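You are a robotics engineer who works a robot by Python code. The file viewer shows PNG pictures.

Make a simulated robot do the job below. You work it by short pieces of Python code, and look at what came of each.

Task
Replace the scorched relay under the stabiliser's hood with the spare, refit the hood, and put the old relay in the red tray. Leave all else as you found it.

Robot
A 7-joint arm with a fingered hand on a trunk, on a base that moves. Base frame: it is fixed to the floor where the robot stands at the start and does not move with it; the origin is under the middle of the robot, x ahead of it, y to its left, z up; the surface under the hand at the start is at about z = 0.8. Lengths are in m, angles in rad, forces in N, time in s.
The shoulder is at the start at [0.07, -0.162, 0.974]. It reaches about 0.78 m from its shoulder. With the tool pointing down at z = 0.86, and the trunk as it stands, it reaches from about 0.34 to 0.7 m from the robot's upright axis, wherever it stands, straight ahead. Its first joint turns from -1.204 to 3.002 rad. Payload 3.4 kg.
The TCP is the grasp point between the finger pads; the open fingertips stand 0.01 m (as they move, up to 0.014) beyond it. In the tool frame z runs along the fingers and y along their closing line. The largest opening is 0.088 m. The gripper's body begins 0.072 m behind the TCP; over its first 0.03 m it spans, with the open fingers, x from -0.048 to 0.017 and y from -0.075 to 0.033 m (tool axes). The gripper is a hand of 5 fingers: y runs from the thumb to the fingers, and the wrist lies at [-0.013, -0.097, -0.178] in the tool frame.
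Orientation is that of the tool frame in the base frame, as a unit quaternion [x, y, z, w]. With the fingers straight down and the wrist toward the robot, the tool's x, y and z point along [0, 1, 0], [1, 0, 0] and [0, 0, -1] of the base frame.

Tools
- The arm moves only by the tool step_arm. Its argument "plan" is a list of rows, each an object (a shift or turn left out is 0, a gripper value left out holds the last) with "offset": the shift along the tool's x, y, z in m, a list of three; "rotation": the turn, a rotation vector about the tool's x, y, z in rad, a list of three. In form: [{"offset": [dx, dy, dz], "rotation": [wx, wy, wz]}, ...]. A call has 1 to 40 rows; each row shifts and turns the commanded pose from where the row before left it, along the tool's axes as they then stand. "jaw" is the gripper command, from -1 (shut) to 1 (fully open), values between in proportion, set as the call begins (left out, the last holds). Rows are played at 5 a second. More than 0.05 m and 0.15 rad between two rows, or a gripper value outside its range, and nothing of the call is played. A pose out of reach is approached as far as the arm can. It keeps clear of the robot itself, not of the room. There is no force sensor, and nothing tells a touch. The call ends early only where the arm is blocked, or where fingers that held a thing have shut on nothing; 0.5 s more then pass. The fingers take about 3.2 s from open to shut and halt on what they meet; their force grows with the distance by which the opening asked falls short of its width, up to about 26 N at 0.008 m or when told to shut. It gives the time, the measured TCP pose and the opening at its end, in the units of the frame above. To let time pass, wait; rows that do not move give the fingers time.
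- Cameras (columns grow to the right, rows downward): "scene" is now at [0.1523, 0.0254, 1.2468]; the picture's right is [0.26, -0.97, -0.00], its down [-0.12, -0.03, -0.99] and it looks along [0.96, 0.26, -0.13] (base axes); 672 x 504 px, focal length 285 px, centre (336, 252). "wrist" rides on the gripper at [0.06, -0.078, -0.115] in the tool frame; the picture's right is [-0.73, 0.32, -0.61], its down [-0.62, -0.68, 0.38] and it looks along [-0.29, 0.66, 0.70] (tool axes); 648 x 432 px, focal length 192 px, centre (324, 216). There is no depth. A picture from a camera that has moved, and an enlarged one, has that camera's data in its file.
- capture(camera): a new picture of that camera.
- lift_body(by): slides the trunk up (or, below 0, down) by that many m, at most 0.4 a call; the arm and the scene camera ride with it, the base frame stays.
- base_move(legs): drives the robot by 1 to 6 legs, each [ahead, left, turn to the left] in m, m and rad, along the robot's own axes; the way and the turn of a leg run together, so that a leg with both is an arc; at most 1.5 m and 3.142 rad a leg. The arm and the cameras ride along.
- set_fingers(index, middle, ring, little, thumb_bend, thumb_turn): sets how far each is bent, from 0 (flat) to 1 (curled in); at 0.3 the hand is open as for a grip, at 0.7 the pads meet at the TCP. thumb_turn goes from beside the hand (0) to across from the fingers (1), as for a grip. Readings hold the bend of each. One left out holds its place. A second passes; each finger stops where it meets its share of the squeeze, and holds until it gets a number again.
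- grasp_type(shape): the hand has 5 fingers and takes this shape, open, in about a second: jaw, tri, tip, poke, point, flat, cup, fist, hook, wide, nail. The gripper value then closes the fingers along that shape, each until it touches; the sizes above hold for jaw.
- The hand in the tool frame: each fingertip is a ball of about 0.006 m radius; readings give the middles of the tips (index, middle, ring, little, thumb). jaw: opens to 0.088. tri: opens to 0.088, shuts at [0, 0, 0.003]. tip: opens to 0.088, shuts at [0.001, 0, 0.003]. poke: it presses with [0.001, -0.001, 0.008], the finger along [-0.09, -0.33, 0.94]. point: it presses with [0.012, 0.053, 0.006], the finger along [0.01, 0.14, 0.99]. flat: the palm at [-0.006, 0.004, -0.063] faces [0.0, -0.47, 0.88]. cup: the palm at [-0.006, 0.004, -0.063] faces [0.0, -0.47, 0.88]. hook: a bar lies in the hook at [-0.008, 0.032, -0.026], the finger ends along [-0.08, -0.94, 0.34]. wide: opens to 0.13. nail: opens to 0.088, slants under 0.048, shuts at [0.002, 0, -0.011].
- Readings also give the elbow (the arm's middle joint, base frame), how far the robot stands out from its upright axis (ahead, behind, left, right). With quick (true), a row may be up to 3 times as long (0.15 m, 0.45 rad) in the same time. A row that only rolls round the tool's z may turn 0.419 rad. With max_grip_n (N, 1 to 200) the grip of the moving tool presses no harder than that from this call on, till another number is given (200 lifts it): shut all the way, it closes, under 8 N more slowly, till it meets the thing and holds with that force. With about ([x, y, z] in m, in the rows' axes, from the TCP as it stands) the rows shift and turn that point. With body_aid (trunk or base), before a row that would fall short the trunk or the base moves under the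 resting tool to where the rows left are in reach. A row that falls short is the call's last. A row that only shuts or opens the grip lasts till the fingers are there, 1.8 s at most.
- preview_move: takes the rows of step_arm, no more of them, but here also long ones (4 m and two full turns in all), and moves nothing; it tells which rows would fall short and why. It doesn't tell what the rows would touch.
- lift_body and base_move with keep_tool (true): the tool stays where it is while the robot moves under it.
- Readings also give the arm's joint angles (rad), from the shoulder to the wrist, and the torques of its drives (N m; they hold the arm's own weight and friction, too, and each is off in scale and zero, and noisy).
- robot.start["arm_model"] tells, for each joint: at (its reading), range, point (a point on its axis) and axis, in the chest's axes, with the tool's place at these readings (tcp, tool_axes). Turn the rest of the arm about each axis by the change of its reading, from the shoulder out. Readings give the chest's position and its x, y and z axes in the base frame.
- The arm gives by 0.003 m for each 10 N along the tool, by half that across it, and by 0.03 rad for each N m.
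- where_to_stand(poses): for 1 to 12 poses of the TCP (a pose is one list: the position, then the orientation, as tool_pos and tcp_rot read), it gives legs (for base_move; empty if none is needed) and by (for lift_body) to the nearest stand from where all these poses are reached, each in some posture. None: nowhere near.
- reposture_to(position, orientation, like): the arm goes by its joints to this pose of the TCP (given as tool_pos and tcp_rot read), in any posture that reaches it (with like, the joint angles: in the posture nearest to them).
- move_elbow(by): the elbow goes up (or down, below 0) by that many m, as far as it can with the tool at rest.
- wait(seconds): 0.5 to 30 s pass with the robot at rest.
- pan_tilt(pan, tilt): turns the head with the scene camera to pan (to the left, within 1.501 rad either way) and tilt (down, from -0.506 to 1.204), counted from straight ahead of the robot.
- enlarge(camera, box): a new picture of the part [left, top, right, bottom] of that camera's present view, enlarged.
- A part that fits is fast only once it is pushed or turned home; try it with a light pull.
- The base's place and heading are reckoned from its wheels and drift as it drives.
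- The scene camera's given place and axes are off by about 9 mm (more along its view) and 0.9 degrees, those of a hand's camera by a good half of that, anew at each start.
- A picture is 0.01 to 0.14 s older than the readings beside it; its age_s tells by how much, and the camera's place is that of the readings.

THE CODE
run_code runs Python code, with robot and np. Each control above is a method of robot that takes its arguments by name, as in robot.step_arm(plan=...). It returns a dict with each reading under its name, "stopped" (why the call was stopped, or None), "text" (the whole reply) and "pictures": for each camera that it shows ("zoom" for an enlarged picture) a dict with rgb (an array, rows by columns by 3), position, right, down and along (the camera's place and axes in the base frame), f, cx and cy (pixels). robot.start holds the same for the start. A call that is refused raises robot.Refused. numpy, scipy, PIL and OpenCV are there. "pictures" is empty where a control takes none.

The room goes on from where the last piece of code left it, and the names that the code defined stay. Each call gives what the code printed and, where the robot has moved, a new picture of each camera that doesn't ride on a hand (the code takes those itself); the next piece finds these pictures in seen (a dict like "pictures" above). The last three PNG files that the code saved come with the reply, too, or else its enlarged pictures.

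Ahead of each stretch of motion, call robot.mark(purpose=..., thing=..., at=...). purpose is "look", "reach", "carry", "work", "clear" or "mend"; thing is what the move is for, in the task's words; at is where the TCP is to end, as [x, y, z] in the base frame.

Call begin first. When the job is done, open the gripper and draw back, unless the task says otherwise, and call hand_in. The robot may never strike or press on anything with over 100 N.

Request:
begin()

```text
The code runs in /workdir/runs/start0.
time: 0.0
tool_pos: [0.52, -0.1743, 1.0506]
tcp_rot: [0.707, 0.707, 0.001, -0.002]
width: 0.0876
shape: jaw
bend: [0.3, 0.3, 0.3, 0.3, 0.3, 0.97]
fingertips: [[0.0053, 0.0488, 0.0021], [-0.0087, 0.0496, 0.0029], [-0.0233, 0.0495, 0.0004], [-0.0356, 0.0486, -0.0167], [-0.0002, -0.0508, 0.0006]]
joint angles: [2.375, 0.77, -1.838, 1.623, 1.677, -1.41, 0.829]
joint torques: [9.76, -3.73, 4.1, -2.18, -0.29, 0.38, -0.07]
elbow: [0.2443, -0.3567, 1.1418]
trunk travel left (down, up): [-0.46, 0.48]
robot x, y, heading: [-0.0002, 0.0004, -0.006]
stands out: [0.583, 0.261, 0.261, 0.43]
chest position: [0.0003, -0.0019, 0.973]
chest axes: [[1.0, 0.0, -0.0007], [0.0, 1.0, 0.0017], [0.0007, -0.0017, 1.0]]
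head pan, tilt: [0.265, 0.126]
at 0 s; pictures: scene
```

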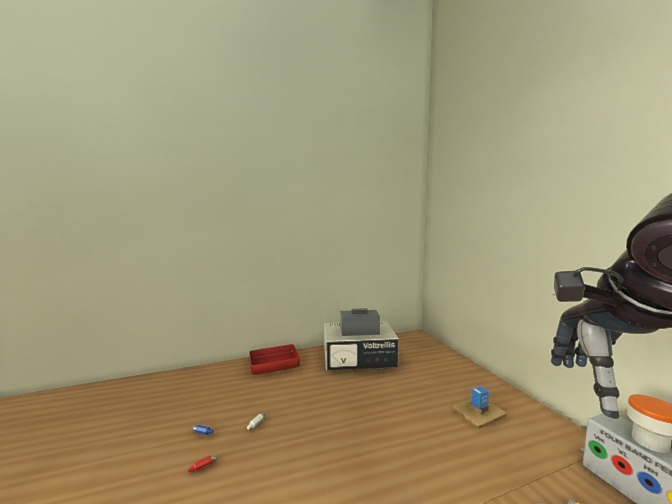

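```python
from PIL import Image
import json
print(robot.start.keys())
print(robot.start['arm_model'])
p=robot.start['pictures']['scene']
print({k:v for k,v in p.items() if k!='rgb'})
def sv(p,name):
    Image.fromarray(np.array(p['rgb']).astype(np.uint8)).save(name)
r=robot.enlarge(camera='scene',box=[305,290,417,385]); z1=r['pictures']['zoom']; sv(z1,'z1.png')
r=robot.enlarge(camera='scene',box=[425,360,537,444]); z2=r['pictures']['zoom']; sv(z2,'z2.png')
r=robot.capture(camera='wrist'); w0=r['pictures']['wrist']; sv(w0,'w0.png')
print({k:v for k,v in z1.items() if k!='rgb'}, z1['rgb'].shape)
print({k:v for k,v in w0.items() if k!='rgb'})
```

```text
dict_keys(['stopped', 'text', 'time', 'tool_pos', 'tcp_rot', 'width', 'shape', 'bend', 'fingertips', 'joint angles', 'joint torques', 'elbow', 'trunk travel left (down, up)', 'robot x, y, heading', 'stands out', 'chest position', 'chest axes', 'head pan, tilt', 'pictures', 'arm_model'])
{'at': [2.37487, 0.77004, -1.83783, 1.62316, 1.67691, -1.4104, 0.82903], 'range': [[-1.15192, 2.96706], [-0.40143, 2.56563], [-2.56563, 2.56563], [0.03491, 2.51327], [-2.86234, 2.86234], [-1.41372, 1.41372], [-3.00197, 3.00197]], 'point': [[0.0693, -0.0935, 0.0002], [0.0693, -0.16, 0.0003], [0.1155, -0.2244, 0.0484], [0.2418, -0.355, 0.1691], [0.3095, -0.3129, 0.207], [0.4211, -0.1836, 0.2554], [0.4542, -0.1837, 0.2114]], 'axis': [[0.0, -1.0, 0.0017], [0.7206, -0.0012, -0.6933], [0.4978, -0.6952, 0.5185], [-0.5678, 0.1907, 0.8008], [0.6287, 0.7284, 0.2723], [0.5886, -0.6745, 0.4457], [0.6022, -0.002, -0.7984]], 'slides': [False, False, False, False, False, False, False], 'tcp': [0.5181, -0.1715, 0.0775], 'tool_axes': [[0.0001, 1.0, -0.0025], [1.0, -0.0001, 0.0005], [0.0005, -0.0025, -1.0]]}
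{'position': array([0.1523, 0.0254, 1.2468]), 'right': array([ 0.262 , -0.9651, -0.0018]), 'down': array([-0.1215, -0.0311, -0.9921]), 'along': array([ 0.9574,  0.2601, -0.1254]), 'f': 285.0, 'cx': 336.0, 'cy': 252.0, 'age_s': 0.026}
{'position': array([0.1523, 0.0254, 1.2468]), 'right': array([ 0.262 , -0.9651, -0.0018]), 'down': array([-0.1215, -0.0311, -0.9921]), 'along': array([ 0.9574,  0.2601, -0.1254]), 'f': 1512.1, 'cx': 203.4, 'cy': -201.6, 'age_s': 0.026} (504, 672, 3)
{'position': array([ 0.4416, -0.1139,  1.1658]), 'right': array([ 0.3222, -0.7272,  0.6062]), 'down': array([-0.6822, -0.6223, -0.3838]), 'along': array([ 0.6563, -0.2898, -0.6966]), 'f': 191.5, 'cx': 324.0, 'cy': 216.0, 'age_s': 0.022}
at 0 s; pictures: z1.png, z2.png, w0.png
```

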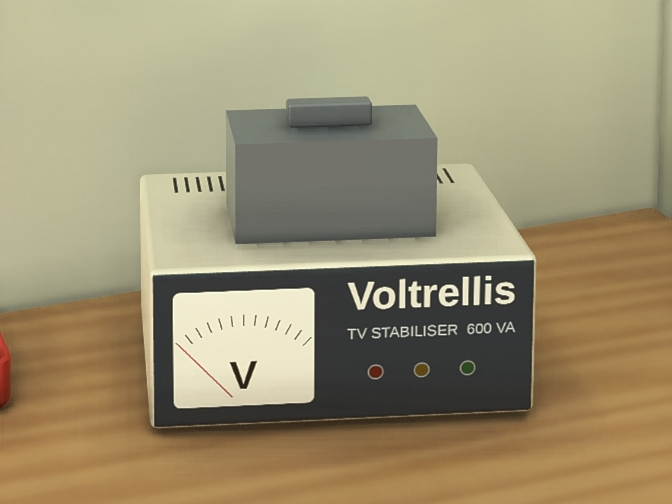

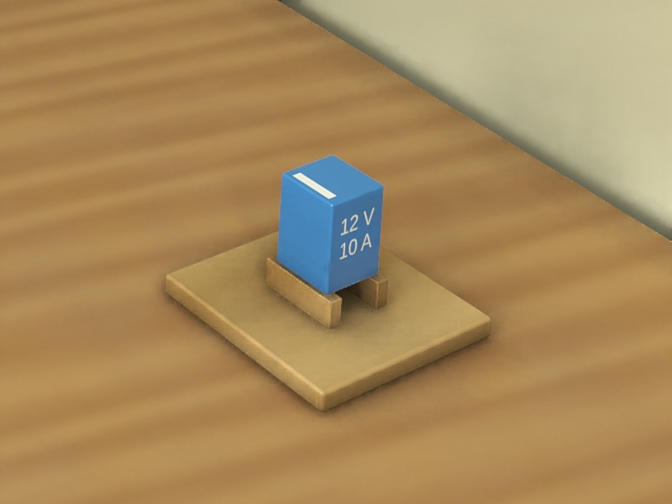

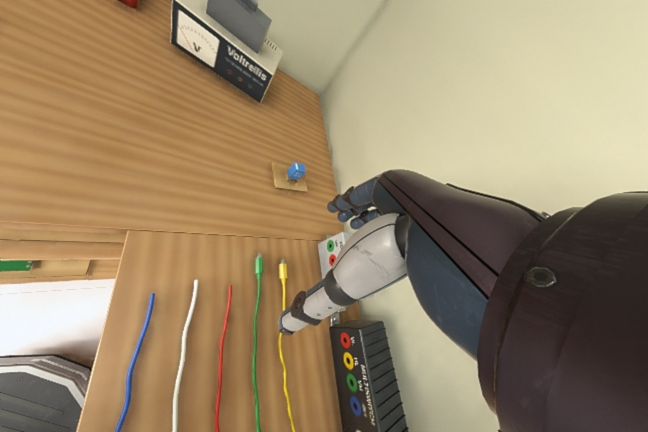

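```python
from scipy.spatial.transform import Rotation as Rot
s0=robot.start['pictures']['scene']
def ray(p,u,v):
    d=np.array(p['along'])+np.array(p['right'])*(u-p['cx'])/p['f']+np.array(p['down'])*(v-p['cy'])/p['f']
    return np.array(p['position']),d/np.linalg.norm(d)
def onz(p,u,v,z):
    o,d=ray(p,u,v); return o+d*(z-o[2])/d[2]
def proj(p,X):
    d=np.array(X)-np.array(p['position']); zz=d@np.array(p['along'])
    return np.stack([p['cx']+p['f']*(d@np.array(p['right']))/zz,p['cy']+p['f']*(d@np.array(p['down']))/zz],-1)
def tri(obs):
    A=np.zeros((3,3));b=np.zeros(3)
    for p,u,v in obs:
        o,d=ray(p,u,v);M=np.eye(3)-np.outer(d,d);A+=M;b+=M@o
    X=np.linalg.solve(A,b)
    return X,[float(np.linalg.norm(np.cross(X-ray(p,u,v)[0],ray(p,u,v)[1]))) for p,u,v in obs]
np.set_printoptions(precision=4,suppress=True)
robot.mark(purpose='look',thing='table and stabiliser',at=[0.52,-0.174,1.05])
r=robot.pan_tilt(pan=0.2,tilt=0.8)
print(r['text'])
s1=r['pictures']['scene']
```

```text
time: 1.4
tool_pos: [0.5199, -0.1748, 1.0505]
tcp_rot: [0.707, 0.707, 0.001, -0.002]
width: 0.0876
shape: jaw
bend: [0.3, 0.3, 0.3, 0.3, 0.3, 0.97]
fingertips: [[0.0053, 0.0488, 0.0021], [-0.0087, 0.0496, 0.0029], [-0.0233, 0.0495, 0.0004], [-0.0356, 0.0486, -0.0167], [-0.0002, -0.0508, 0.0006]]
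joint angles: [2.374, 0.771, -1.838, 1.623, 1.677, -1.41, 0.829]
joint torques: [9.93, -3.92, 4.31, -2.26, -0.29, 0.39, -0.04]
elbow: [0.2396, -0.3584, 1.1435]
trunk travel left (down, up): [-0.46, 0.48]
robot x, y, heading: [-0.0002, 0.0004, -0.006]
stands out: [0.583, 0.261, 0.261, 0.431]
chest position: [0.0003, -0.002, 0.973]
chest axes: [[1.0, 0.0, -0.0007], [0.0, 1.0, 0.0017], [0.0007, -0.0017, 1.0]]
head pan, tilt: [0.199, 0.799]
Traceback (most recent call last):
  File "code2", line 21, in <module>
    s1=r['pictures']['scene']
       ~~~~~~~~~~~~~^^^^^^^^^
KeyError: 'scene'
at 1 s; pictures: scene
```

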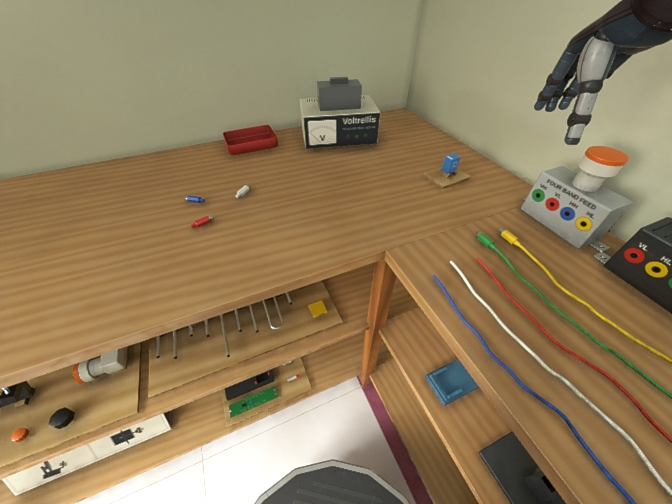

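```python
s1=seen['scene']
print({k:v for k,v in s1.items() if k!='rgb'})
for n,(u,v) in dict(corner=(386,251),edgeL=(0,375),edgeL2=(200,311),edgeR=(600,503),backL=(0,180),backC=(405,108),stabL=(305,148),stabR=(377,144),trayL=(230,154),trayR=(277,147),standF=(443,187),standL=(424,175),standR=(469,177),plugb=(195,200),plugw=(243,193),plugr=(203,222),feedL=(523,209),feedR=(578,248)).items():
    print(n,onz(s1,u,v,0.8))
print('floor leg',onz(s1,365,384,0.0), 'base',onz(s1,330,462,0.2),onz(s1,330,462,0.3))
print(tri([(s1,443,187),(z2,325,410),(w0,275,188)]))
print(tri([(z2,332,180),(w0,299,169)]))
print(tri([(z1,532,410),(w0,261,103)]))
print(tri([(z1,153,427),(w0,171,42)]))
r=robot.enlarge(camera='scene',box=[285,70,397,154]); z3=r['pictures']['zoom']; sv(z3,'z3.png')
r=robot.enlarge(camera='wrist',box=[160,0,320,110]); z4=r['pictures']['zoom']; sv(z4,'z4.png')
r=robot.enlarge(camera='wrist',box=[240,140,348,212]); z5=r['pictures']['zoom']; sv(z5,'z5.png')
```

```text
{'position': array([0.1386, 0.0157, 1.1786]), 'right': array([ 0.1981, -0.9802, -0.0018]), 'down': array([-0.7034, -0.1409, -0.6967]), 'along': array([ 0.6826,  0.1393, -0.7174]), 'f': 285.0, 'cx': 336.0, 'cy': 252.0, 'age_s': 0.043}
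corner [ 0.5196 -0.0013  0.8   ]
edgeL [0.1928 0.4756 0.8   ]
edgeL2 [0.3332 0.2699 0.8   ]
edgeR [ 0.2087 -0.2379  0.8   ]
backL [0.5786 0.9498 0.8   ]
backC [ 1.2625 -0.0121  0.8   ]
stabL [0.8891 0.2588 0.8   ]
stabR [0.9545 0.0588 0.8   ]
trayL [0.8137 0.4539 0.8   ]
trayR [0.8794 0.3398 0.8   ]
standF [ 0.7597 -0.1174  0.8   ]
standL [ 0.806  -0.0738  0.8   ]
standR [ 0.8182 -0.1832  0.8   ]
plugb [0.5966 0.4332 0.8   ]
plugw [0.6435 0.3386 0.8   ]
plugr [0.5295 0.3757 0.8   ]
feedL [ 0.7056 -0.2821  0.8   ]
feedR [ 0.5981 -0.3532  0.8   ]
floor leg [ 0.5657 -0.0134  0.    ] base [0.2659 0.0603 0.2   ] [0.2529 0.0558 0.3   ]
(array([ 0.7457, -0.1173,  0.8098]), [0.0031406918710401937, 0.00310280184371512, 0.0031481284893090026])
(array([ 0.7853, -0.1285,  0.8706]), [0.00507202963761115, 0.005072029637611335])
(array([0.9521, 0.0561, 0.8086]), [0.0013969098252658836, 0.001396909825265904])
(array([0.8739, 0.2496, 0.8137]), [0.000922973637630571, 0.0009229736376303948])
at 1 s; pictures: z3.png, z4.png, z5.png
```

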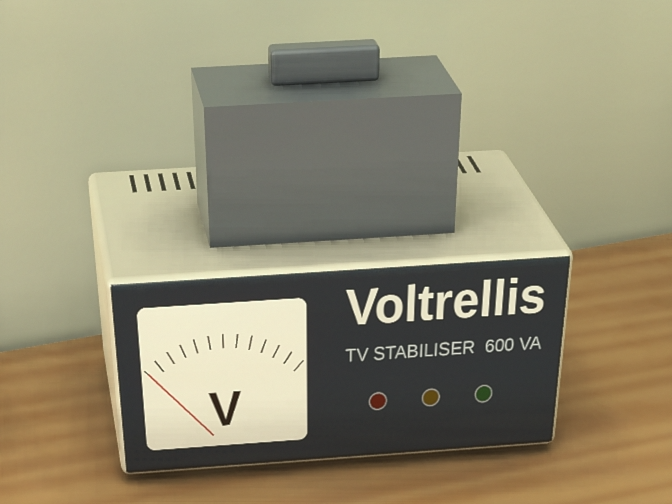

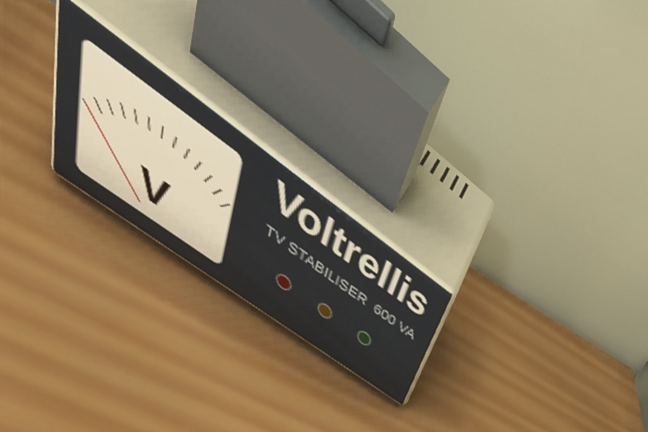

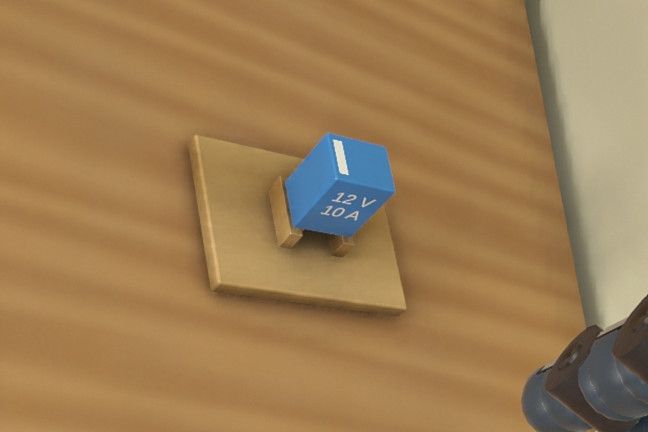

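```python
r=robot.enlarge(camera='scene',box=[180,280,480,504]); z6=r['pictures']['zoom']; sv(z6,'z6.png')
r=robot.enlarge(camera='scene',box=[195,100,307,184]); z7=r['pictures']['zoom']; sv(z7,'z7.png')
r=robot.enlarge(camera='scene',box=[392,130,504,214]); z8=r['pictures']['zoom']; sv(z8,'z8.png')
```

```text
at 1 s; pictures: z6.png, z7.png, z8.png
```

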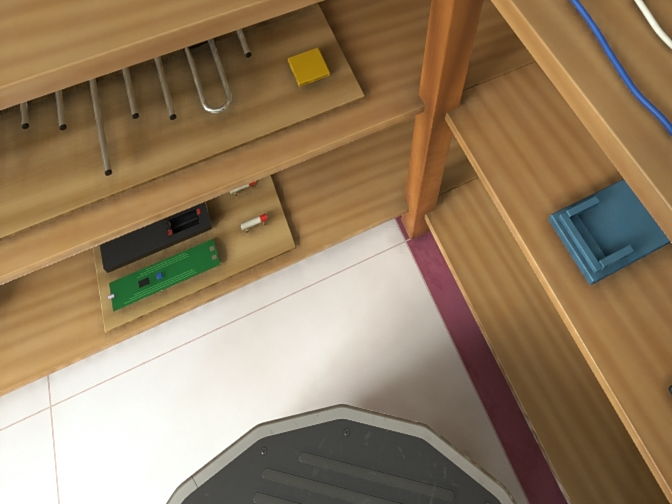

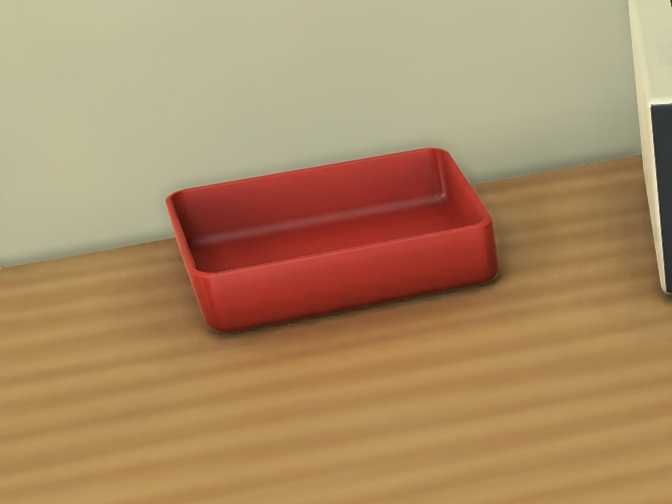

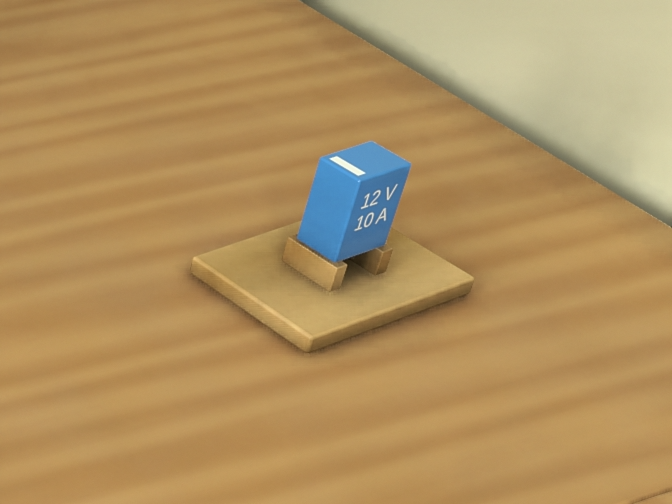

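```python
for z in (0.15,0.2,0.25,0.3):
    print(z,[ (round(float(np.hypot(*onz(z6,u,v,z)[:2])),3), round(float(np.degrees(np.arctan2(*onz(z6,u,v,z)[1::-1]))),1)) for u,v in [(192,474),(256,425),(343,404),(430,425),(490,470)]])
pts=dict(
 hoodFTL=[(z1,234,144),(z3,204,108)],
 hoodFTR=[(z1,437,138),(z3,461,93),(z4,434,118)],
 hoodBTR=[(z1,416,105),(z3,438,55),(z4,449,78)],
 hoodFBL=[(z1,235,243),(z3,210,247),(z4,190,51)],
 hoodFBR=[(z1,436,236),(z3,455,232),(z4,394,211)],
 hBR=[(z1,371,124),(z3,379,79),(z4,383,45)],
 stFTR=[(z1,535,259),(z3,571,254),(z4,455,293)],
 stBTR=[(z1,470,164),(z3,503,150),(z4,493,203)],
 lampR=[(z1,375.5,371.5),(z3,378,401),(z4,283.5,282)],
 lampG=[(z1,467.5,367.5),(z3,483.5,393.5),(z4,364,338)],
 relTF=[(z2,332,206),(z8,359,181),(z5,338,180)],
 relTL=[(z2,282,174),(z8,320,158),(z5,328,133)],
 relTR=[(z2,383,186),(z8,411,163),(z5,395,190)],
 relTB=[(z2,332,155),(z8,372,141),(z5,386,147)],
 relBF=[(z2,330,293),(z8,334,264),(z5,295,228)],
 stF=[(z2,324,395),(z8,311,337),(z5,217,286)],
 stL=[(z2,165,276),(z8,192,258),(z5,197,136)],
 stR=[(z2,491,319),(z8,475,278),(z5,406,309)],
)
for k,o in pts.items(): 
    X,e=tri(o); print(k,X,np.round(e,4))
for z in (0.05,0.1,0.15): print('low shelf',z,onz(z6,0,397,z),onz(z6,405,212,z),'side',onz(z6,427,216,z),onz(z6,560,503,z))
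for z in (0.4,0.45,0.5): print('mid shelf',z,onz(z6,0,275,z),onz(z6,420,105,z),'side',onz(z6,447,116,z),onz(z6,660,490,z))
print('leg',onz(z6,413,240,0))
for u,v in [(166,197),(200,277),(492,220),(442,147)]: print('tray',onz(z7,u,v,0.835))
for u,v in [(215,333),(497,280)]: print('tray b',onz(z7,u,v,0.803))
```

```text
0.15 [(0.283, 52.1), (0.286, 34.2), (0.286, 11.1), (0.287, -12.0), (0.286, -28.8)]
0.2 [(0.274, 51.1), (0.278, 33.5), (0.279, 11.0), (0.28, -11.6), (0.278, -28.0)]
0.25 [(0.266, 50.0), (0.27, 32.8), (0.271, 10.8), (0.272, -11.1), (0.27, -27.1)]
0.3 [(0.257, 48.9), (0.262, 32.1), (0.264, 10.7), (0.265, -10.6), (0.262, -26.2)]
hoodFTL [1.0225 0.2438 0.9188] [0.0011 0.0011]
hoodFTR [0.9764 0.1149 0.9466] [0.0042 0.0022 0.002 ]
hoodBTR [1.016  0.1317 0.9516] [0.004  0.0031 0.001 ]
hoodFBL [0.9226 0.2182 0.8949] [0.0049 0.0031 0.0018]
hoodFBR [0.9668 0.1132 0.893 ] [0.0042 0.0029 0.0014]
hBR [0.9747 0.1519 0.952 ] [0.0041 0.0033 0.001 ]
stFTR [0.9573 0.0585 0.89  ] [0.0042 0.0025 0.0018]
stBTR [1.0892 0.1056 0.8906] [0.0043 0.0024 0.002 ]
lampR [0.9194 0.1389 0.8323] [0.005  0.0026 0.0025]
lampG [0.9387 0.0915 0.8314] [0.0049 0.0025 0.0026]
relTF [ 0.7921 -0.1278  0.8544] [0.0051 0.003  0.0049]
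relTL [ 0.8093 -0.1141  0.8539] [0.0051 0.0027 0.0045]
relTR [ 0.8089 -0.1482  0.8555] [0.0048 0.0029 0.0043]
relTB [ 0.8273 -0.1351  0.8541] [0.0051 0.0026 0.0046]
relBF [ 0.7896 -0.1281  0.821 ] [0.0058 0.0039 0.0048]
stF [ 0.7454 -0.1185  0.8131] [0.0051 0.0035 0.0053]
stL [ 0.8069 -0.0749  0.8067] [0.0052 0.0027 0.0047]
stR [ 0.8061 -0.1866  0.8112] [0.0049 0.0034 0.0048]
low shelf 0.05 [0.2037 0.5493 0.05  ] [0.583  0.0088 0.05  ] side [ 0.5837 -0.0296  0.05  ] [ 0.2462 -0.2454  0.05  ]
low shelf 0.1 [0.2008 0.5257 0.1   ] [0.5633 0.0091 0.1   ] side [ 0.564  -0.0275  0.1   ] [ 0.2414 -0.2339  0.1   ]
low shelf 0.15 [0.1979 0.502  0.15  ] [0.5436 0.0094 0.15  ] side [ 0.5443 -0.0255  0.15  ] [ 0.2367 -0.2223  0.15  ]
mid shelf 0.4 [0.2857 0.4485 0.4   ] [0.5912 0.0108 0.4   ] side [ 0.582  -0.0266  0.4   ] [ 0.2404 -0.2553  0.4   ]
mid shelf 0.45 [0.2762 0.4207 0.45  ] [0.5622 0.0111 0.45  ] side [ 0.5535 -0.0239  0.45  ] [ 0.2338 -0.2379  0.45  ]
mid shelf 0.5 [0.2668 0.3929 0.5   ] [0.5331 0.0114 0.5   ] side [ 0.5251 -0.0212  0.5   ] [ 0.2273 -0.2205  0.5   ]
leg [ 0.5571 -0.0121  0.    ]
tray [0.8639 0.4906 0.835 ]
tray [0.7905 0.4372 0.835 ]
tray [0.87  0.331 0.835]
tray [0.9443 0.3835 0.835 ]
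tray b [0.8007 0.4443 0.803 ]
tray b [0.8759 0.3356 0.803 ]
at 1 s; pictures: none, as the robot has not moved
```

```python
r=robot.enlarge(camera='wrist',box=[0,210,216,432]); z9=r['pictures']['zoom']; sv(z9,'z9.png')
r=robot.enlarge(camera='wrist',box=[240,180,456,350]); z10=r['pictures']['zoom']; sv(z10,'z10.png')
r=robot.enlarge(camera='scene',box=[510,60,630,150]); z11=r['pictures']['zoom']; sv(z11,'z11.png')
print(r.keys()); print(z9['rgb'].shape,z10['rgb'].shape)
am=robot.start['arm_model']
Q0=np.array(am['at']);RG=np.array(am['range']);PT=np.array(am['point']);AX=np.array(am['axis']);AX/=np.linalg.norm(AX,axis=1)[:,None]
T0=np.array(am['tcp']);R0=np.array(am['tool_axes']).T
def fk(q,full=False):
    R=np.eye(3);t=np.zeros(3);P=[];A=[]
    for i in range(7):
        P.append(R@PT[i]+t);A.append(R@AX[i])
        Ri=Rot.from_rotvec(AX[i]*(q[i]-Q0[i])).as_matrix()
        t=t+R@(PT[i]-Ri@PT[i]);R=R@Ri
    if full: return R@T0+t,R@R0,np.array(P),np.array(A)
    return R@T0+t,R@R0
def toolR(yaw,tilt=0.,roll=0.):
    # yaw (deg): direction of tool y; tilt: fingers lean forward; roll about tool y
    c,s=np.cos(np.radians(yaw)),np.sin(np.radians(yaw))
    R=np.array([[-s,c,0],[c,s,0],[0,0,-1.]]).T
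    return R@Rot.from_rotvec([-np.radians(tilt),0,0]).as_matrix()@Rot.from_rotvec([0,np.radians(roll),0]).as_matrix()
def quat(R): return Rot.from_matrix(R).as_quat()
print(toolR(0,20))
poses=[[0.965,0.175,0.96]+list(quat(toolR(23))),[0.965,0.175,0.91]+list(quat(toolR(23))),[0.81,-0.13,0.845]+list(quat(toolR(36)))]
print(robot.where_to_stand(poses=[[float(x) for x in p] for p in poses])['text'])
```

```text
dict_keys(['stopped', 'text', '5.60 times; it has an f, cx and cy of its own', 'pictures'])
(432, 648, 3) (432, 648, 3)
[[ 0.      0.9397  0.342 ]
 [ 1.      0.      0.    ]
 [ 0.      0.342  -0.9397]]
legs: None
by: None
at 1 s; pictures: scene, z9.png, z10.png, z11.png
```

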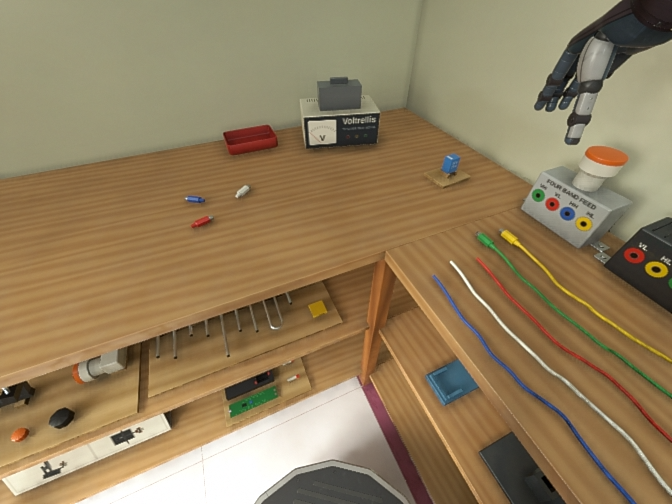

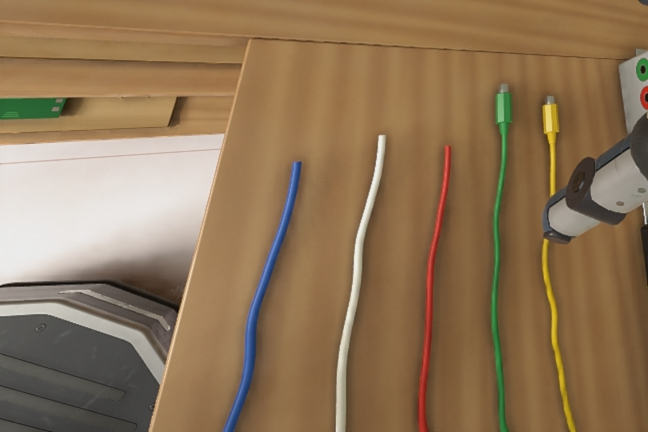

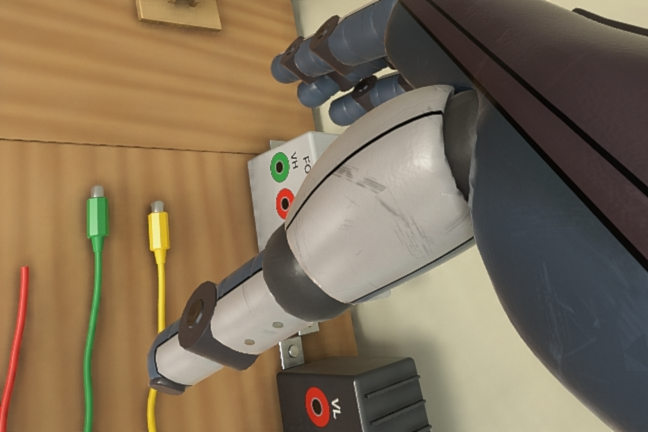

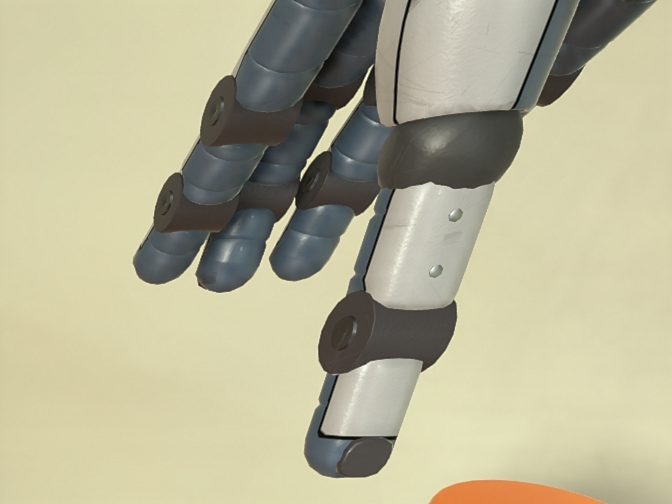

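```python
def P(p,R): return [float(x) for x in list(p)+list(quat(R))]
for name,ps in dict(h0=[P([0.965,0.175,0.96],toolR(23))],h10=[P([0.965,0.175,0.96],toolR(23,10))],h20=[P([0.965,0.175,0.96],toolR(23,20))],h35=[P([0.965,0.175,0.96],toolR(23,35))],sp=[P([0.81,-0.13,0.845],toolR(36))],tray=[P([0.865,0.41,0.86],toolR(30,20))]).items():
    print(name,robot.where_to_stand(poses=ps)['text'].replace('\n',' '))
print('board',tri([(z6,296,247),(z9,168,126)]))
print('pcb',tri([(z6,221,264),(z9,60,117)]))
print('corner',tri([(s1,386,251),(z9,249,39)]))
print('screw',tri([(z6,346,432),(z9,41,327)]))
print('blue',tri([(s1,434,276),(z9,297,162)]))
st=robot.start
Rt=Rot.from_quat([0.707, 0.707, 0.001, -0.002]).as_matrix(); pt=np.array([0.5199, -0.1748, 1.0505])
for f in st['fingertips']:
    X=pt+Rt@np.array(f); print(proj(z11,X),proj(z10,X))
print({k:v for k,v in z10.items() if k!='rgb'})
```

```text
h0 legs: None by: None
h10 legs: [[0.15, 0.075, 0.0], [0.0, 0.0, 1.047]] by: 0.1
h20 legs: [[0.15, 0.075, 0.0], [0.0, 0.0, 1.047]] by: 0.1
h35 legs: [[0.15, 0.075, 0.0], [0.0, 0.0, 1.047]] by: 0.1
sp legs: [[0.15, 0.075, 0.0], [0.0, 0.0, 0.524]] by: 0.0
tray legs: [[0.15, 0.075, 0.0], [0.0, 0.0, 1.571]] by: 0.0
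board (array([0.4709, 0.1708, 0.1077]), [0.0010629286547861375, 0.0010629286547861744])
pcb (array([0.4209, 0.2774, 0.117 ]), [0.0007611080105204914, 0.0007611080105205008])
corner (array([ 0.5161, -0.0031,  0.8019]), [0.002225650239284752, 0.002225650239284743])
screw (array([0.2407, 0.0407, 0.2498]), [0.0016682504240302615, 0.0016682504240302894])
blue (array([ 0.4652, -0.0856,  0.8106]), [0.002241547291279887, 0.0022415472912799025])
[205.1837 254.6989] [289.6998  67.3468]
[269.2193 261.8067] [315.0425  90.3696]
[346.6441 254.9391] [345.6914 111.7424]
[458.4886 175.6221] [401.6581 117.5883]
[409.7301 439.7032] [189.1558 352.9745]
{'position': array([ 0.4416, -0.116 ,  1.1646]), 'right': array([ 0.3245, -0.7274,  0.6046]), 'down': array([-0.6824, -0.6226, -0.3828]), 'along': array([ 0.655 , -0.2884, -0.6985]), 'f': 486.6, 'cx': 263.0, 'cy': 91.5, 'age_s': 0.039}
at 1 s; pictures: scene
```

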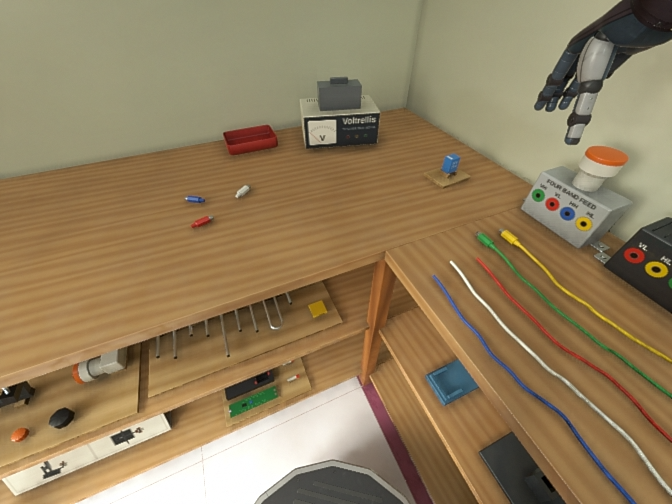

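```python
from scipy.optimize import least_squares
def Rz(a): return Rot.from_euler('z',a,degrees=True).as_matrix()
def ik(p,R,base,q0,w=0.02):
    Rb=Rz(base[3]); pc=Rb.T@(np.array(p)-np.array(base[:3])); Rc=Rb.T@R
    def f(q):
        t,M=fk(q); return np.r_[(t-pc)*10,Rot.from_matrix(M@Rc.T).as_rotvec()*3,w*(q-q0)]
    s=least_squares(f,np.clip(q0,RG[:,0]+1e-3,RG[:,1]-1e-3),bounds=(RG[:,0],RG[:,1]))
    t,M,Pp,A=fk(s.x,True)
    return s.x,np.linalg.norm(t-pc),Rb@Pp[3]+base[:3],np.linalg.norm(Pp[5]-Pp[1])
q=Q0.copy();q[3]=0.035;t,M,Pp,A=fk(q,True);print('max',np.linalg.norm(Pp[5]-Pp[1]))
for q4 in (0.2,0.4,0.6,0.8):
    q[3]=q4;t,M,Pp,A=fk(q,True);print(q4,np.linalg.norm(Pp[5]-Pp[1]))
for hd in (55,63,70):
    base=np.array([0.163,0.071,1.14,hd]);q=Q0.copy();print('heading',hd)
    for n,p,R in [('mid',[0.78,0.3,1.04],toolR(40)),('hood',[0.965,0.175,0.96],toolR(23)),('hoodup',[0.965,0.175,1.03],toolR(23)),('relay',[0.965,0.175,0.91],toolR(23)),('park',[0.72,0.2,0.865],toolR(23)),('spare',[0.81,-0.13,0.845],toolR(36)),('tray',[0.865,0.41,0.84],toolR(30,10))]:
        q,e,el,d=ik(p,R,base,q);print(n,np.round(q,2),round(e,4),el,round(d,3))
```

```text
max 0.5709505605039247
0.2 0.5729108280972701
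0.4 0.5700990270217124
0.6 0.56163128020169
0.8 0.5475940576657727
heading 55
mid [ 2.13  1.19 -2.05  1.64  1.35 -1.11  0.76] 0.0 [ 0.6322 -0.0211  1.2035] 0.433
hood [ 1.73  1.11 -1.94  0.72  1.67 -0.84  0.19] 0.0001 [0.643  0.0151 1.156 ] 0.554
hoodup [ 1.89  1.08 -1.93  0.66  1.64 -1.    0.14] 0.0 [0.6406 0.0217 1.1846] 0.558
relay [ 1.59  1.09 -1.93  0.68  1.74 -0.73  0.17] 0.0 [0.6437 0.022  1.1336] 0.557
park [ 1.53  1.49 -1.9   2.09  0.7  -1.09  1.47] 0.0001 [ 0.6143 -0.0963  1.1296] 0.337
spare [ 0.73  1.93 -1.74  1.35  0.17  0.39  1.63] 0.0 [ 0.5449 -0.1836  1.1994] 0.482
tray [ 1.33  0.73 -1.68  0.87  0.89 -0.65  1.03] 0.0001 [0.6239 0.1275 1.0791] 0.542
heading 63
mid [ 2.21  1.42 -2.04  1.7   1.28 -1.22  0.71] 0.0 [ 0.6353 -0.0186  1.1738] 0.42
hood [ 1.85  1.33 -2.03  0.8   1.63 -0.85  0.19] 0.0001 [0.6435 0.014  1.1556] 0.547
hoodup [ 2.03  1.3  -1.99  0.75  1.55 -1.04  0.15] 0.0 [0.6422 0.0195 1.1787] 0.552
relay [ 1.68  1.31 -2.04  0.77  1.75 -0.7   0.18] 0.0 [0.6449 0.0218 1.1393] 0.55
park [ 1.75  1.72 -2.11  2.14  0.68 -1.09  1.41] 0.0001 [ 0.6036 -0.0976  1.1224] 0.327
spare [ 0.96  2.04 -2.04  1.29  0.26  0.46  1.54] 0.0 [ 0.5458 -0.1622  1.1975] 0.491
tray [ 1.45  0.95 -1.95  1.02  0.91 -0.59  1.22] 0.0 [0.637  0.131  1.1052] 0.526
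heading 70
mid [ 2.24  1.62 -1.94  1.75  1.21 -1.35  0.65] 0.0 [ 0.6337 -0.0096  1.1403] 0.412
hood [ 2.    1.51 -2.07  0.83  1.54 -0.89  0.16] 0.0001 [0.6409 0.0186 1.1461] 0.545
hoodup [ 2.18  1.47 -1.98  0.78  1.4  -1.11  0.11] 0.0 [0.6415 0.0264 1.1638] 0.55
relay [ 1.82  1.48 -2.15  0.8   1.74 -0.71  0.15] 0.0 [0.6425 0.0269 1.1381] 0.548
park [ 1.97  1.99 -2.21  2.16  0.68 -1.17  1.23] 0.0 [ 0.5804 -0.1028  1.0843] 0.322
spare [ 1.09  2.14 -2.24  1.2   0.31  0.54  1.49] 0.0001 [ 0.5462 -0.1418  1.1926] 0.503
tray [ 1.53  1.12 -2.11  1.11  0.88 -0.55  1.34] 0.0 [0.6417 0.1369 1.1204] 0.515
at 1 s; pictures: none, as the robot has not moved
```

```python
robot.mark(purpose='reach',thing="stabiliser's hood",at=[0.965,0.175,0.96])
r=robot.base_move(legs=[[0.162,0.073,0.0],[0,0,1.055]])
print(r['text'])
if not r['stopped']:
    r=robot.lift_body(by=0.16,keep_tool=True); print(r['text'])
    r=robot.pan_tilt(pan=-1.0,tilt=0.62); print(r['text'])
last=r
w1=robot.capture(camera='wrist')['pictures']['wrist']; sv(w1,'w1.png')
```

```text
time: 5.7
tool_pos: [0.5689, 0.443, 1.0504]
tcp_rot: [0.25, 0.968, -0.001, -0.002]
width: 0.0876
shape: jaw
bend: [0.3, 0.3, 0.3, 0.3, 0.3, 0.97]
fingertips: [[0.0053, 0.0488, 0.0021], [-0.0087, 0.0496, 0.0029], [-0.0233, 0.0495, 0.0004], [-0.0356, 0.0486, -0.0167], [-0.0002, -0.0508, 0.0006]]
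joint angles: [2.374, 0.77, -1.838, 1.621, 1.677, -1.412, 0.827]
joint torques: [9.68, -3.57, 4.45, -2.02, -0.28, 0.43, -0.02]
elbow: [0.5921, 0.1134, 1.1414]
trunk travel left (down, up): [-0.46, 0.48]
robot x, y, heading: [0.1633, 0.0743, 1.07]
stands out: [0.583, 0.261, 0.261, 0.43]
chest position: [0.165, 0.0721, 0.9732]
chest axes: [[0.4831, 0.8756, -0.0006], [-0.8756, 0.4831, 0.0018], [0.0018, -0.0004, 1.0]]
head pan, tilt: [0.199, 0.799]
time: 8.6
tool_pos: [0.5686, 0.4438, 1.0493]
tcp_rot: [0.25, 0.968, -0.001, -0.002]
width: 0.0876
shape: jaw
bend: [0.3, 0.3, 0.3, 0.3, 0.3, 0.97]
fingertips: [[0.0053, 0.0488, 0.0021], [-0.0087, 0.0496, 0.0029], [-0.0233, 0.0495, 0.0004], [-0.0356, 0.0486, -0.0167], [-0.0002, -0.0508, 0.0006]]
joint angles: [2.152, 0.901, -1.986, 1.965, 1.342, -1.161, 1.121]
joint torques: [10.42, -4.11, 4.81, -1.83, -0.26, 0.2, -0.1]
elbow: [0.6267, 0.1072, 1.2379]
trunk travel left (down, up): [-0.62, 0.32]
robot x, y, heading: [0.1633, 0.0743, 1.07]
stands out: [0.584, 0.261, 0.261, 0.461]
chest position: [0.1667, 0.0739, 1.1326]
chest axes: [[0.4835, 0.8753, -0.0006], [-0.8753, 0.4835, 0.0017], [0.0018, -0.0003, 1.0]]
head pan, tilt: [0.199, 0.799]
time: 10.4
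tool_pos: [0.5698, 0.4433, 1.0498]
tcp_rot: [0.25, 0.968, -0.001, -0.002]
width: 0.0876
shape: jaw
bend: [0.3, 0.3, 0.3, 0.3, 0.3, 0.97]
fingertips: [[0.0053, 0.0488, 0.0021], [-0.0087, 0.0496, 0.0029], [-0.0233, 0.0495, 0.0004], [-0.0356, 0.0486, -0.0167], [-0.0002, -0.0508, 0.0006]]
joint angles: [2.154, 0.901, -1.986, 1.965, 1.344, -1.162, 1.121]
joint torques: [10.04, -3.54, 4.73, -1.61, -0.33, 0.3, -0.06]
elbow: [0.6267, 0.1072, 1.2379]
trunk travel left (down, up): [-0.62, 0.32]
robot x, y, heading: [0.1633, 0.0743, 1.07]
stands out: [0.583, 0.261, 0.261, 0.461]
chest position: [0.1668, 0.0739, 1.1325]
chest axes: [[0.4835, 0.8753, -0.0007], [-0.8753, 0.4835, 0.0019], [0.002, -0.0003, 1.0]]
head pan, tilt: [-1.002, 0.618]
at 10 s; pictures: scene, w1.png
```

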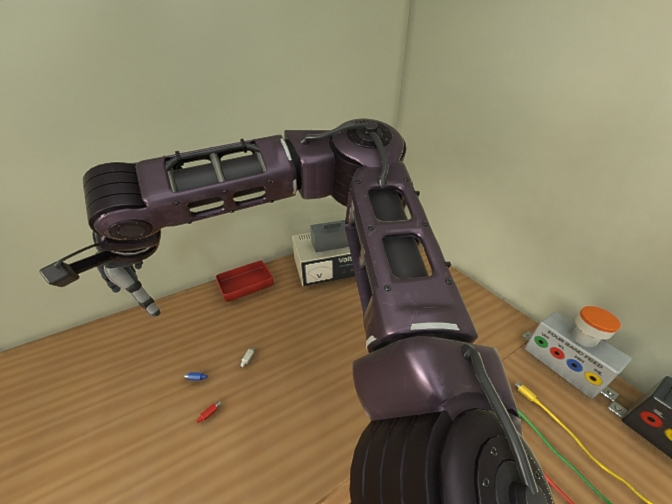

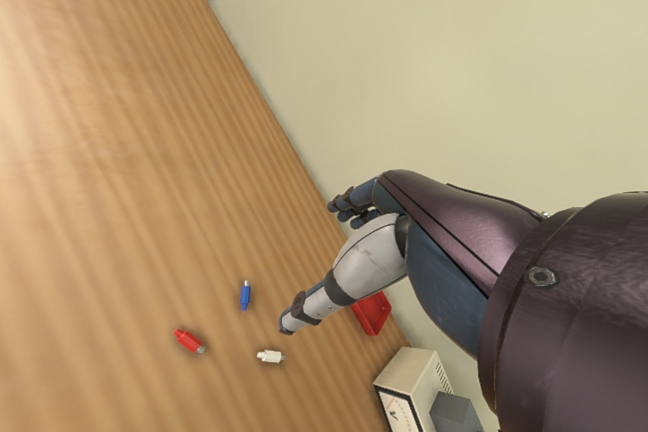

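```python
s2=seen['scene'];print({k:v for k,v in s2.items() if k!='rgb'})
PICS={}
def zoom(cam,box,name):
    p=robot.enlarge(camera=cam,box=[float(b) for b in box])['pictures']['zoom']; p=dict(p); p['cam']=cam; p['state']=last; PICS[name]=p; sv(p,name+'.png'); return p
def cap(cam,name):
    p=robot.capture(camera=cam)['pictures'][cam]; p=dict(p); p['cam']=cam; p['state']=last; PICS[name]=p; sv(p,name+'.png'); return p
a1=zoom('scene',[205,200,365,320],'a1')
a2=zoom('wrist',[320,292,530,432],'a2')
a3=zoom('scene',[165,335,295,432],'a3')
for p in (a1,a3,w1,a2): print(p['position'],p['right'],p['along'])
print(last['tool_pos'],last['tcp_rot'])
```

```text
{'position': array([0.2892, 0.1235, 1.3533]), 'right': array([ 0.0646, -0.9979, -0.0004]), 'down': array([-0.5798, -0.0372, -0.8139]), 'along': array([ 0.8122,  0.0528, -0.581 ]), 'f': 285.0, 'cx': 336.0, 'cy': 252.0, 'age_s': 0.02}
[0.2892 0.1235 1.3533] [ 0.0646 -0.9979 -0.0004] [ 0.8122  0.0528 -0.581 ]
[0.2892 0.1235 1.3533] [ 0.0646 -0.9979 -0.0004] [ 0.8122  0.0528 -0.581 ]
[0.4804 0.4054 1.1635] [ 0.7924 -0.0697  0.6061] [ 0.5711  0.434  -0.6968]
[0.4804 0.4054 1.1635] [ 0.7924 -0.0697  0.6061] [ 0.5711  0.434  -0.6968]
[0.5698, 0.4433, 1.0498] [0.25, 0.968, -0.001, -0.002]
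at 10 s; pictures: a1.png, a2.png, a3.png
```

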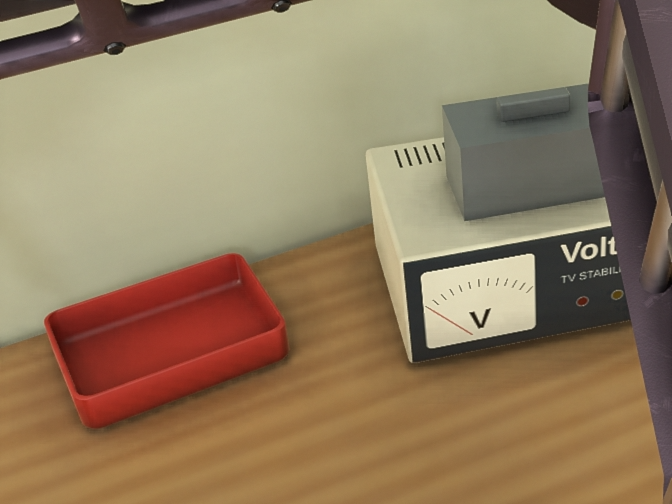

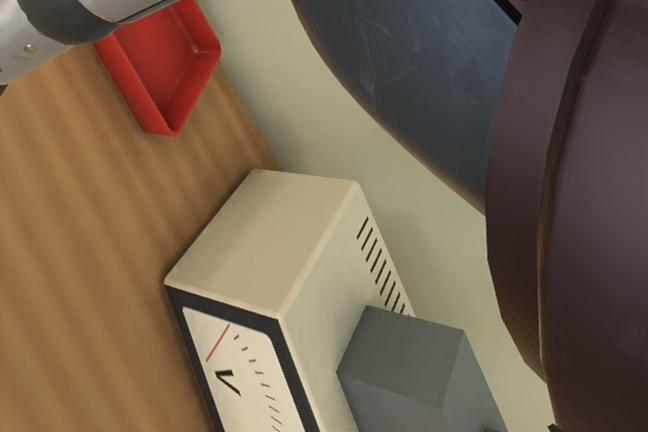

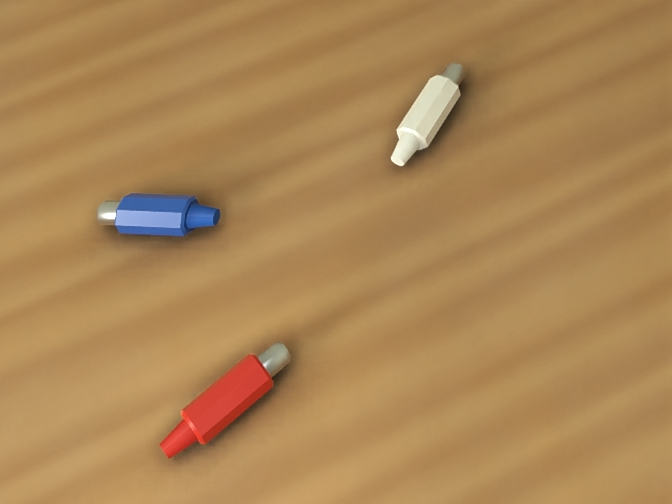

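```python
a4=zoom('wrist',[160,270,322,378],'a4')
for k,o in dict(hoodFBL=[(a1,465,220),(a2,337,372)],hoodFTL=[(a1,459,145),(a2,443,409)],hoodBTL=[(a1,442,106),(a2,464,330)],stFTL=[(a1,402,262),(a2,276,320)],stFBL=[(a1,413,362),(a2,165,284)],needle=[(a1,426,306),(a2,229,325)]).items(): print(k,tri(o))
from scipy.interpolate import CubicSpline, PchipInterpolator
def pose(r=None):
    r=r or last
    return np.array(r['tool_pos'],float),Rot.from_quat(r['tcp_rot']).as_matrix()
def mkrows(start,wps,v=0.16,w=0.5,blend=0.04,minrows=2):
    # smooth path through waypoints (corners rounded), eased in time
    ps=[np.array(start[0],float)]+[np.array(p,float) for p,_ in wps]
    Rs=[start[1]]+[R for _,R in wps]
    rv=[Rot.from_matrix(R@Rs[0].T).as_rotvec() for R in Rs]
    X=np.array([np.r_[p,r_] for p,r_ in zip(ps,rv)])
    pts=[X[0]]
    for i in range(1,len(X)-1):
        l0=np.linalg.norm(X[i,:3]-X[i-1,:3]);l1=np.linalg.norm(X[i+1,:3]-X[i,:3])
        A=X[i]+(X[i-1]-X[i])*min(0.5,blend/max(l0,1e-6));B=X[i]+(X[i+1]-X[i])*min(0.5,blend/max(l1,1e-6))
        for t in np.linspace(0,1,20): pts.append((1-t)**2*A+2*t*(1-t)*X[i]+t*t*B)
    pts.append(X[-1]);pts=np.array(pts)
    d=np.diff(pts,axis=0);dt=np.maximum(np.linalg.norm(d[:,:3],axis=1)/v,np.linalg.norm(d[:,3:],axis=1)/w)+1e-9
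    s=np.r_[0,np.cumsum(dt)]
    n=max(minrows,int(np.ceil(s[-1]*5))+(2 if s[-1]>0.5 else 0))
    sp=np.minimum(1,np.minimum(np.arange(1,n+1),np.arange(n,0,-1))/3.0) if n>4 else np.ones(n)
    ss=np.cumsum(sp)/sp.sum()*s[-1]
    Y=np.stack([np.interp(ss,s,pts[:,k]) for k in range(6)],1)
    rows=[];p,R=ps[0],Rs[0]
    for y in Y:
        Rn=Rot.from_rotvec(y[3:]).as_matrix()@Rs[0]
        rows.append(dict(offset=[float(x) for x in R.T@(y[:3]-p)],rotation=[float(x) for x in Rot.from_matrix(R.T@Rn).as_rotvec()]))
        p,R=y[:3],Rn
    return rows
def brief(r):
    p,R=pose(r)
    print('t',r['time'],'stopped',r['stopped'],'p',p,'yaw %.1f'%np.degrees(np.arctan2(R[1,1],R[0,1])),'z',R[:,2],'w',r['width'],'\n bend',r['bend'],'q',r['joint angles'],'tq',r['joint torques'],'\n tips',r['fingertips'],'elbow',r['elbow'],'chest',r['chest position'])
LOG=[]
cmd=(np.array([0.5691,0.4434,1.0498]),pose()[1])
def go(wps,start=None,v=0.16,w=0.5,blend=0.04,minrows=2,quiet=False,**kw):
    global last,cmd
    rows=mkrows(start or cmd,wps,v,w,blend,minrows)
    r=robot.step_arm(plan=rows,**kw); last=r; cmd=(np.array(wps[-1][0],float),wps[-1][1]); LOG.append((cmd,r))
    if not quiet: brief(r); print(' err',pose()[0]-cmd[0],Rot.from_matrix(pose()[1]@cmd[1].T).as_rotvec())
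    return r
rows=mkrows(cmd,[([0.87,0.19,1.04],toolR(26))])
print(len(rows),robot.preview_move(plan=rows)['text'])
rows=mkrows(cmd,[([0.87,0.19,1.04],toolR(26)),([0.968,0.18,1.02],toolR(23)),([0.968,0.18,0.91],toolR(23))])
print(len(rows),robot.preview_move(plan=rows)['text'])
```

```text
hoodFBL (array([0.916 , 0.2195, 0.8977]), [0.002794633832265501, 0.002794633832265444])
hoodFTL (array([0.9136, 0.2202, 0.9561]), [0.003241120617599771, 0.0032411206175998065])
hoodBTL (array([0.9659, 0.2383, 0.9546]), [0.0018449117632550014, 0.001844911763254711])
stFTL (array([0.8715, 0.2537, 0.8947]), [0.003609759210993295, 0.0036097592109932877])
stFBL (array([0.8754, 0.2536, 0.8082]), [0.0029772502426242604, 0.0029772502426244117])
needle (array([0.8765, 0.2419, 0.856 ]), [0.00331509329777442, 0.0033150932977746247])
15 every row is in reach
fingertips at the last pose, as now bent (base frame): [[0.91, 0.217, 1.04], [0.917, 0.205, 1.039], [0.924, 0.192, 1.042], [0.927, 0.179, 1.058], [0.824, 0.169, 1.041]]
21 every row is in reach
fingertips at the last pose, as now bent (base frame): [[1.01, 0.205, 0.911], [1.017, 0.193, 0.91], [1.022, 0.18, 0.913], [1.025, 0.167, 0.929], [0.921, 0.162, 0.911]]
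at 10 s; pictures: scene, a4.png
```

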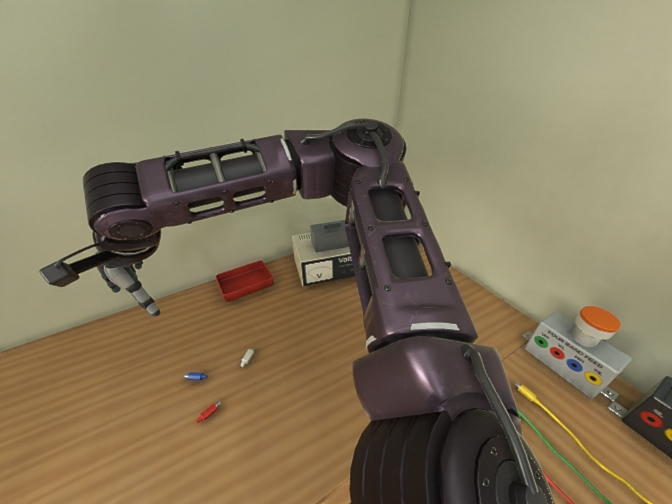

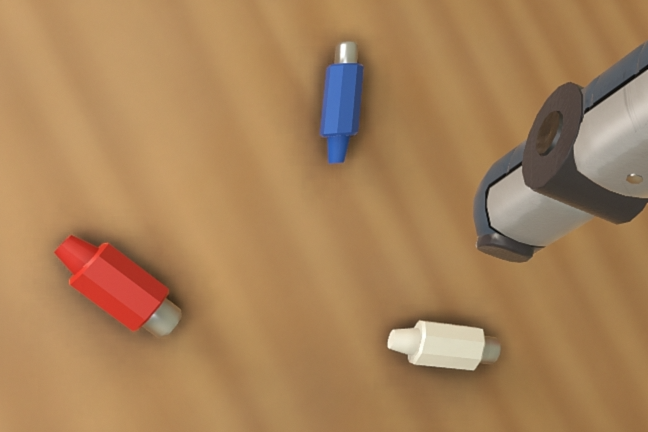

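```python
robot.mark(purpose='reach',thing="stabiliser's hood",at=[0.962,0.175,0.962])
last=robot.grasp_type(shape='tri'); brief(last)
go([([0.86,0.24,1.03],toolR(30))],v=0.2,jaw=0.05)
b0=cap('wrist','b0')
```

```text
t 11.3 stopped None p [0.5698 0.4433 1.0498] yaw 61.0 z [-0.0044 -0.0009 -1.    ] w 0.0864 
 bend [0.31, 0.3, 0.93, 0.93, 0.3, 0.97] q [2.154, 0.901, -1.986, 1.965, 1.344, -1.162, 1.121] tq [10.17, -3.34, 4.91, -1.71, -0.34, 0.28, -0.04] 
 tips [[0.0068, 0.0493, 0.003], [-0.0072, 0.0502, 0.0033], [-0.0213, -0.0064, -0.0443], [-0.0307, -0.0083, -0.0479], [-0.0002, -0.0508, 0.0006]] elbow [0.6259, 0.1079, 1.2383] chest [0.1668, 0.0739, 1.1325]
t 14.5 stopped None p [0.8599 0.24   1.0321] yaw 30.0 z [ 0.0045 -0.0003 -1.    ] w 0.0457 
 bend [0.49, 0.49, 0.95, 0.96, 0.49, 1.0] q [2.159, 1.428, -1.984, 1.471, 1.271, -1.203, 0.607] tq [7.18, -7.58, 5.04, 0.05, -0.25, 0.41, -0.02] 
 tips [[0.0071, 0.0292, 0.0022], [-0.0073, 0.029, 0.0032], [-0.0208, -0.006, -0.0463], [-0.0307, -0.0069, -0.0528], [-0.0003, -0.0288, 0.0038]] elbow [0.6348, -0.034, 1.1653] chest [0.1674, 0.0716, 1.1333]
 err [-0.0001  0.      0.0021] [-0.0003 -0.0045 -0.    ]
at 15 s; pictures: scene, b0.png
```

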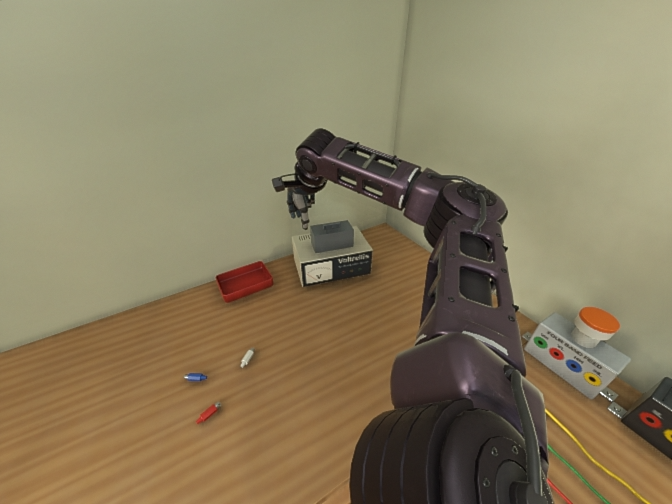

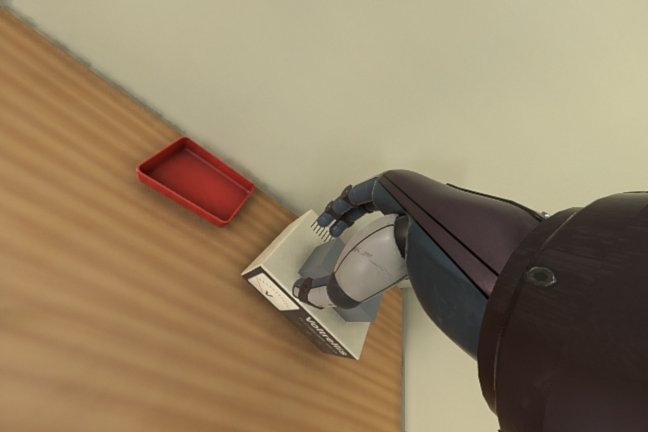

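```python
b1=zoom('scene',[277,208,389,292],'b1')
b2=zoom('wrist',[220,200,400,368],'b2')
b3=zoom('scene',[250,160,362,244],'b3')
print(b1['position'],b1['along'],b1['right'],b1['f'])
```

```text
[0.2899 0.1225 1.3556] [ 0.8119  0.0532 -0.5814] [ 0.0645 -0.9979 -0.0012] 1710.1
at 15 s; pictures: b1.png, b2.png, b3.png
```

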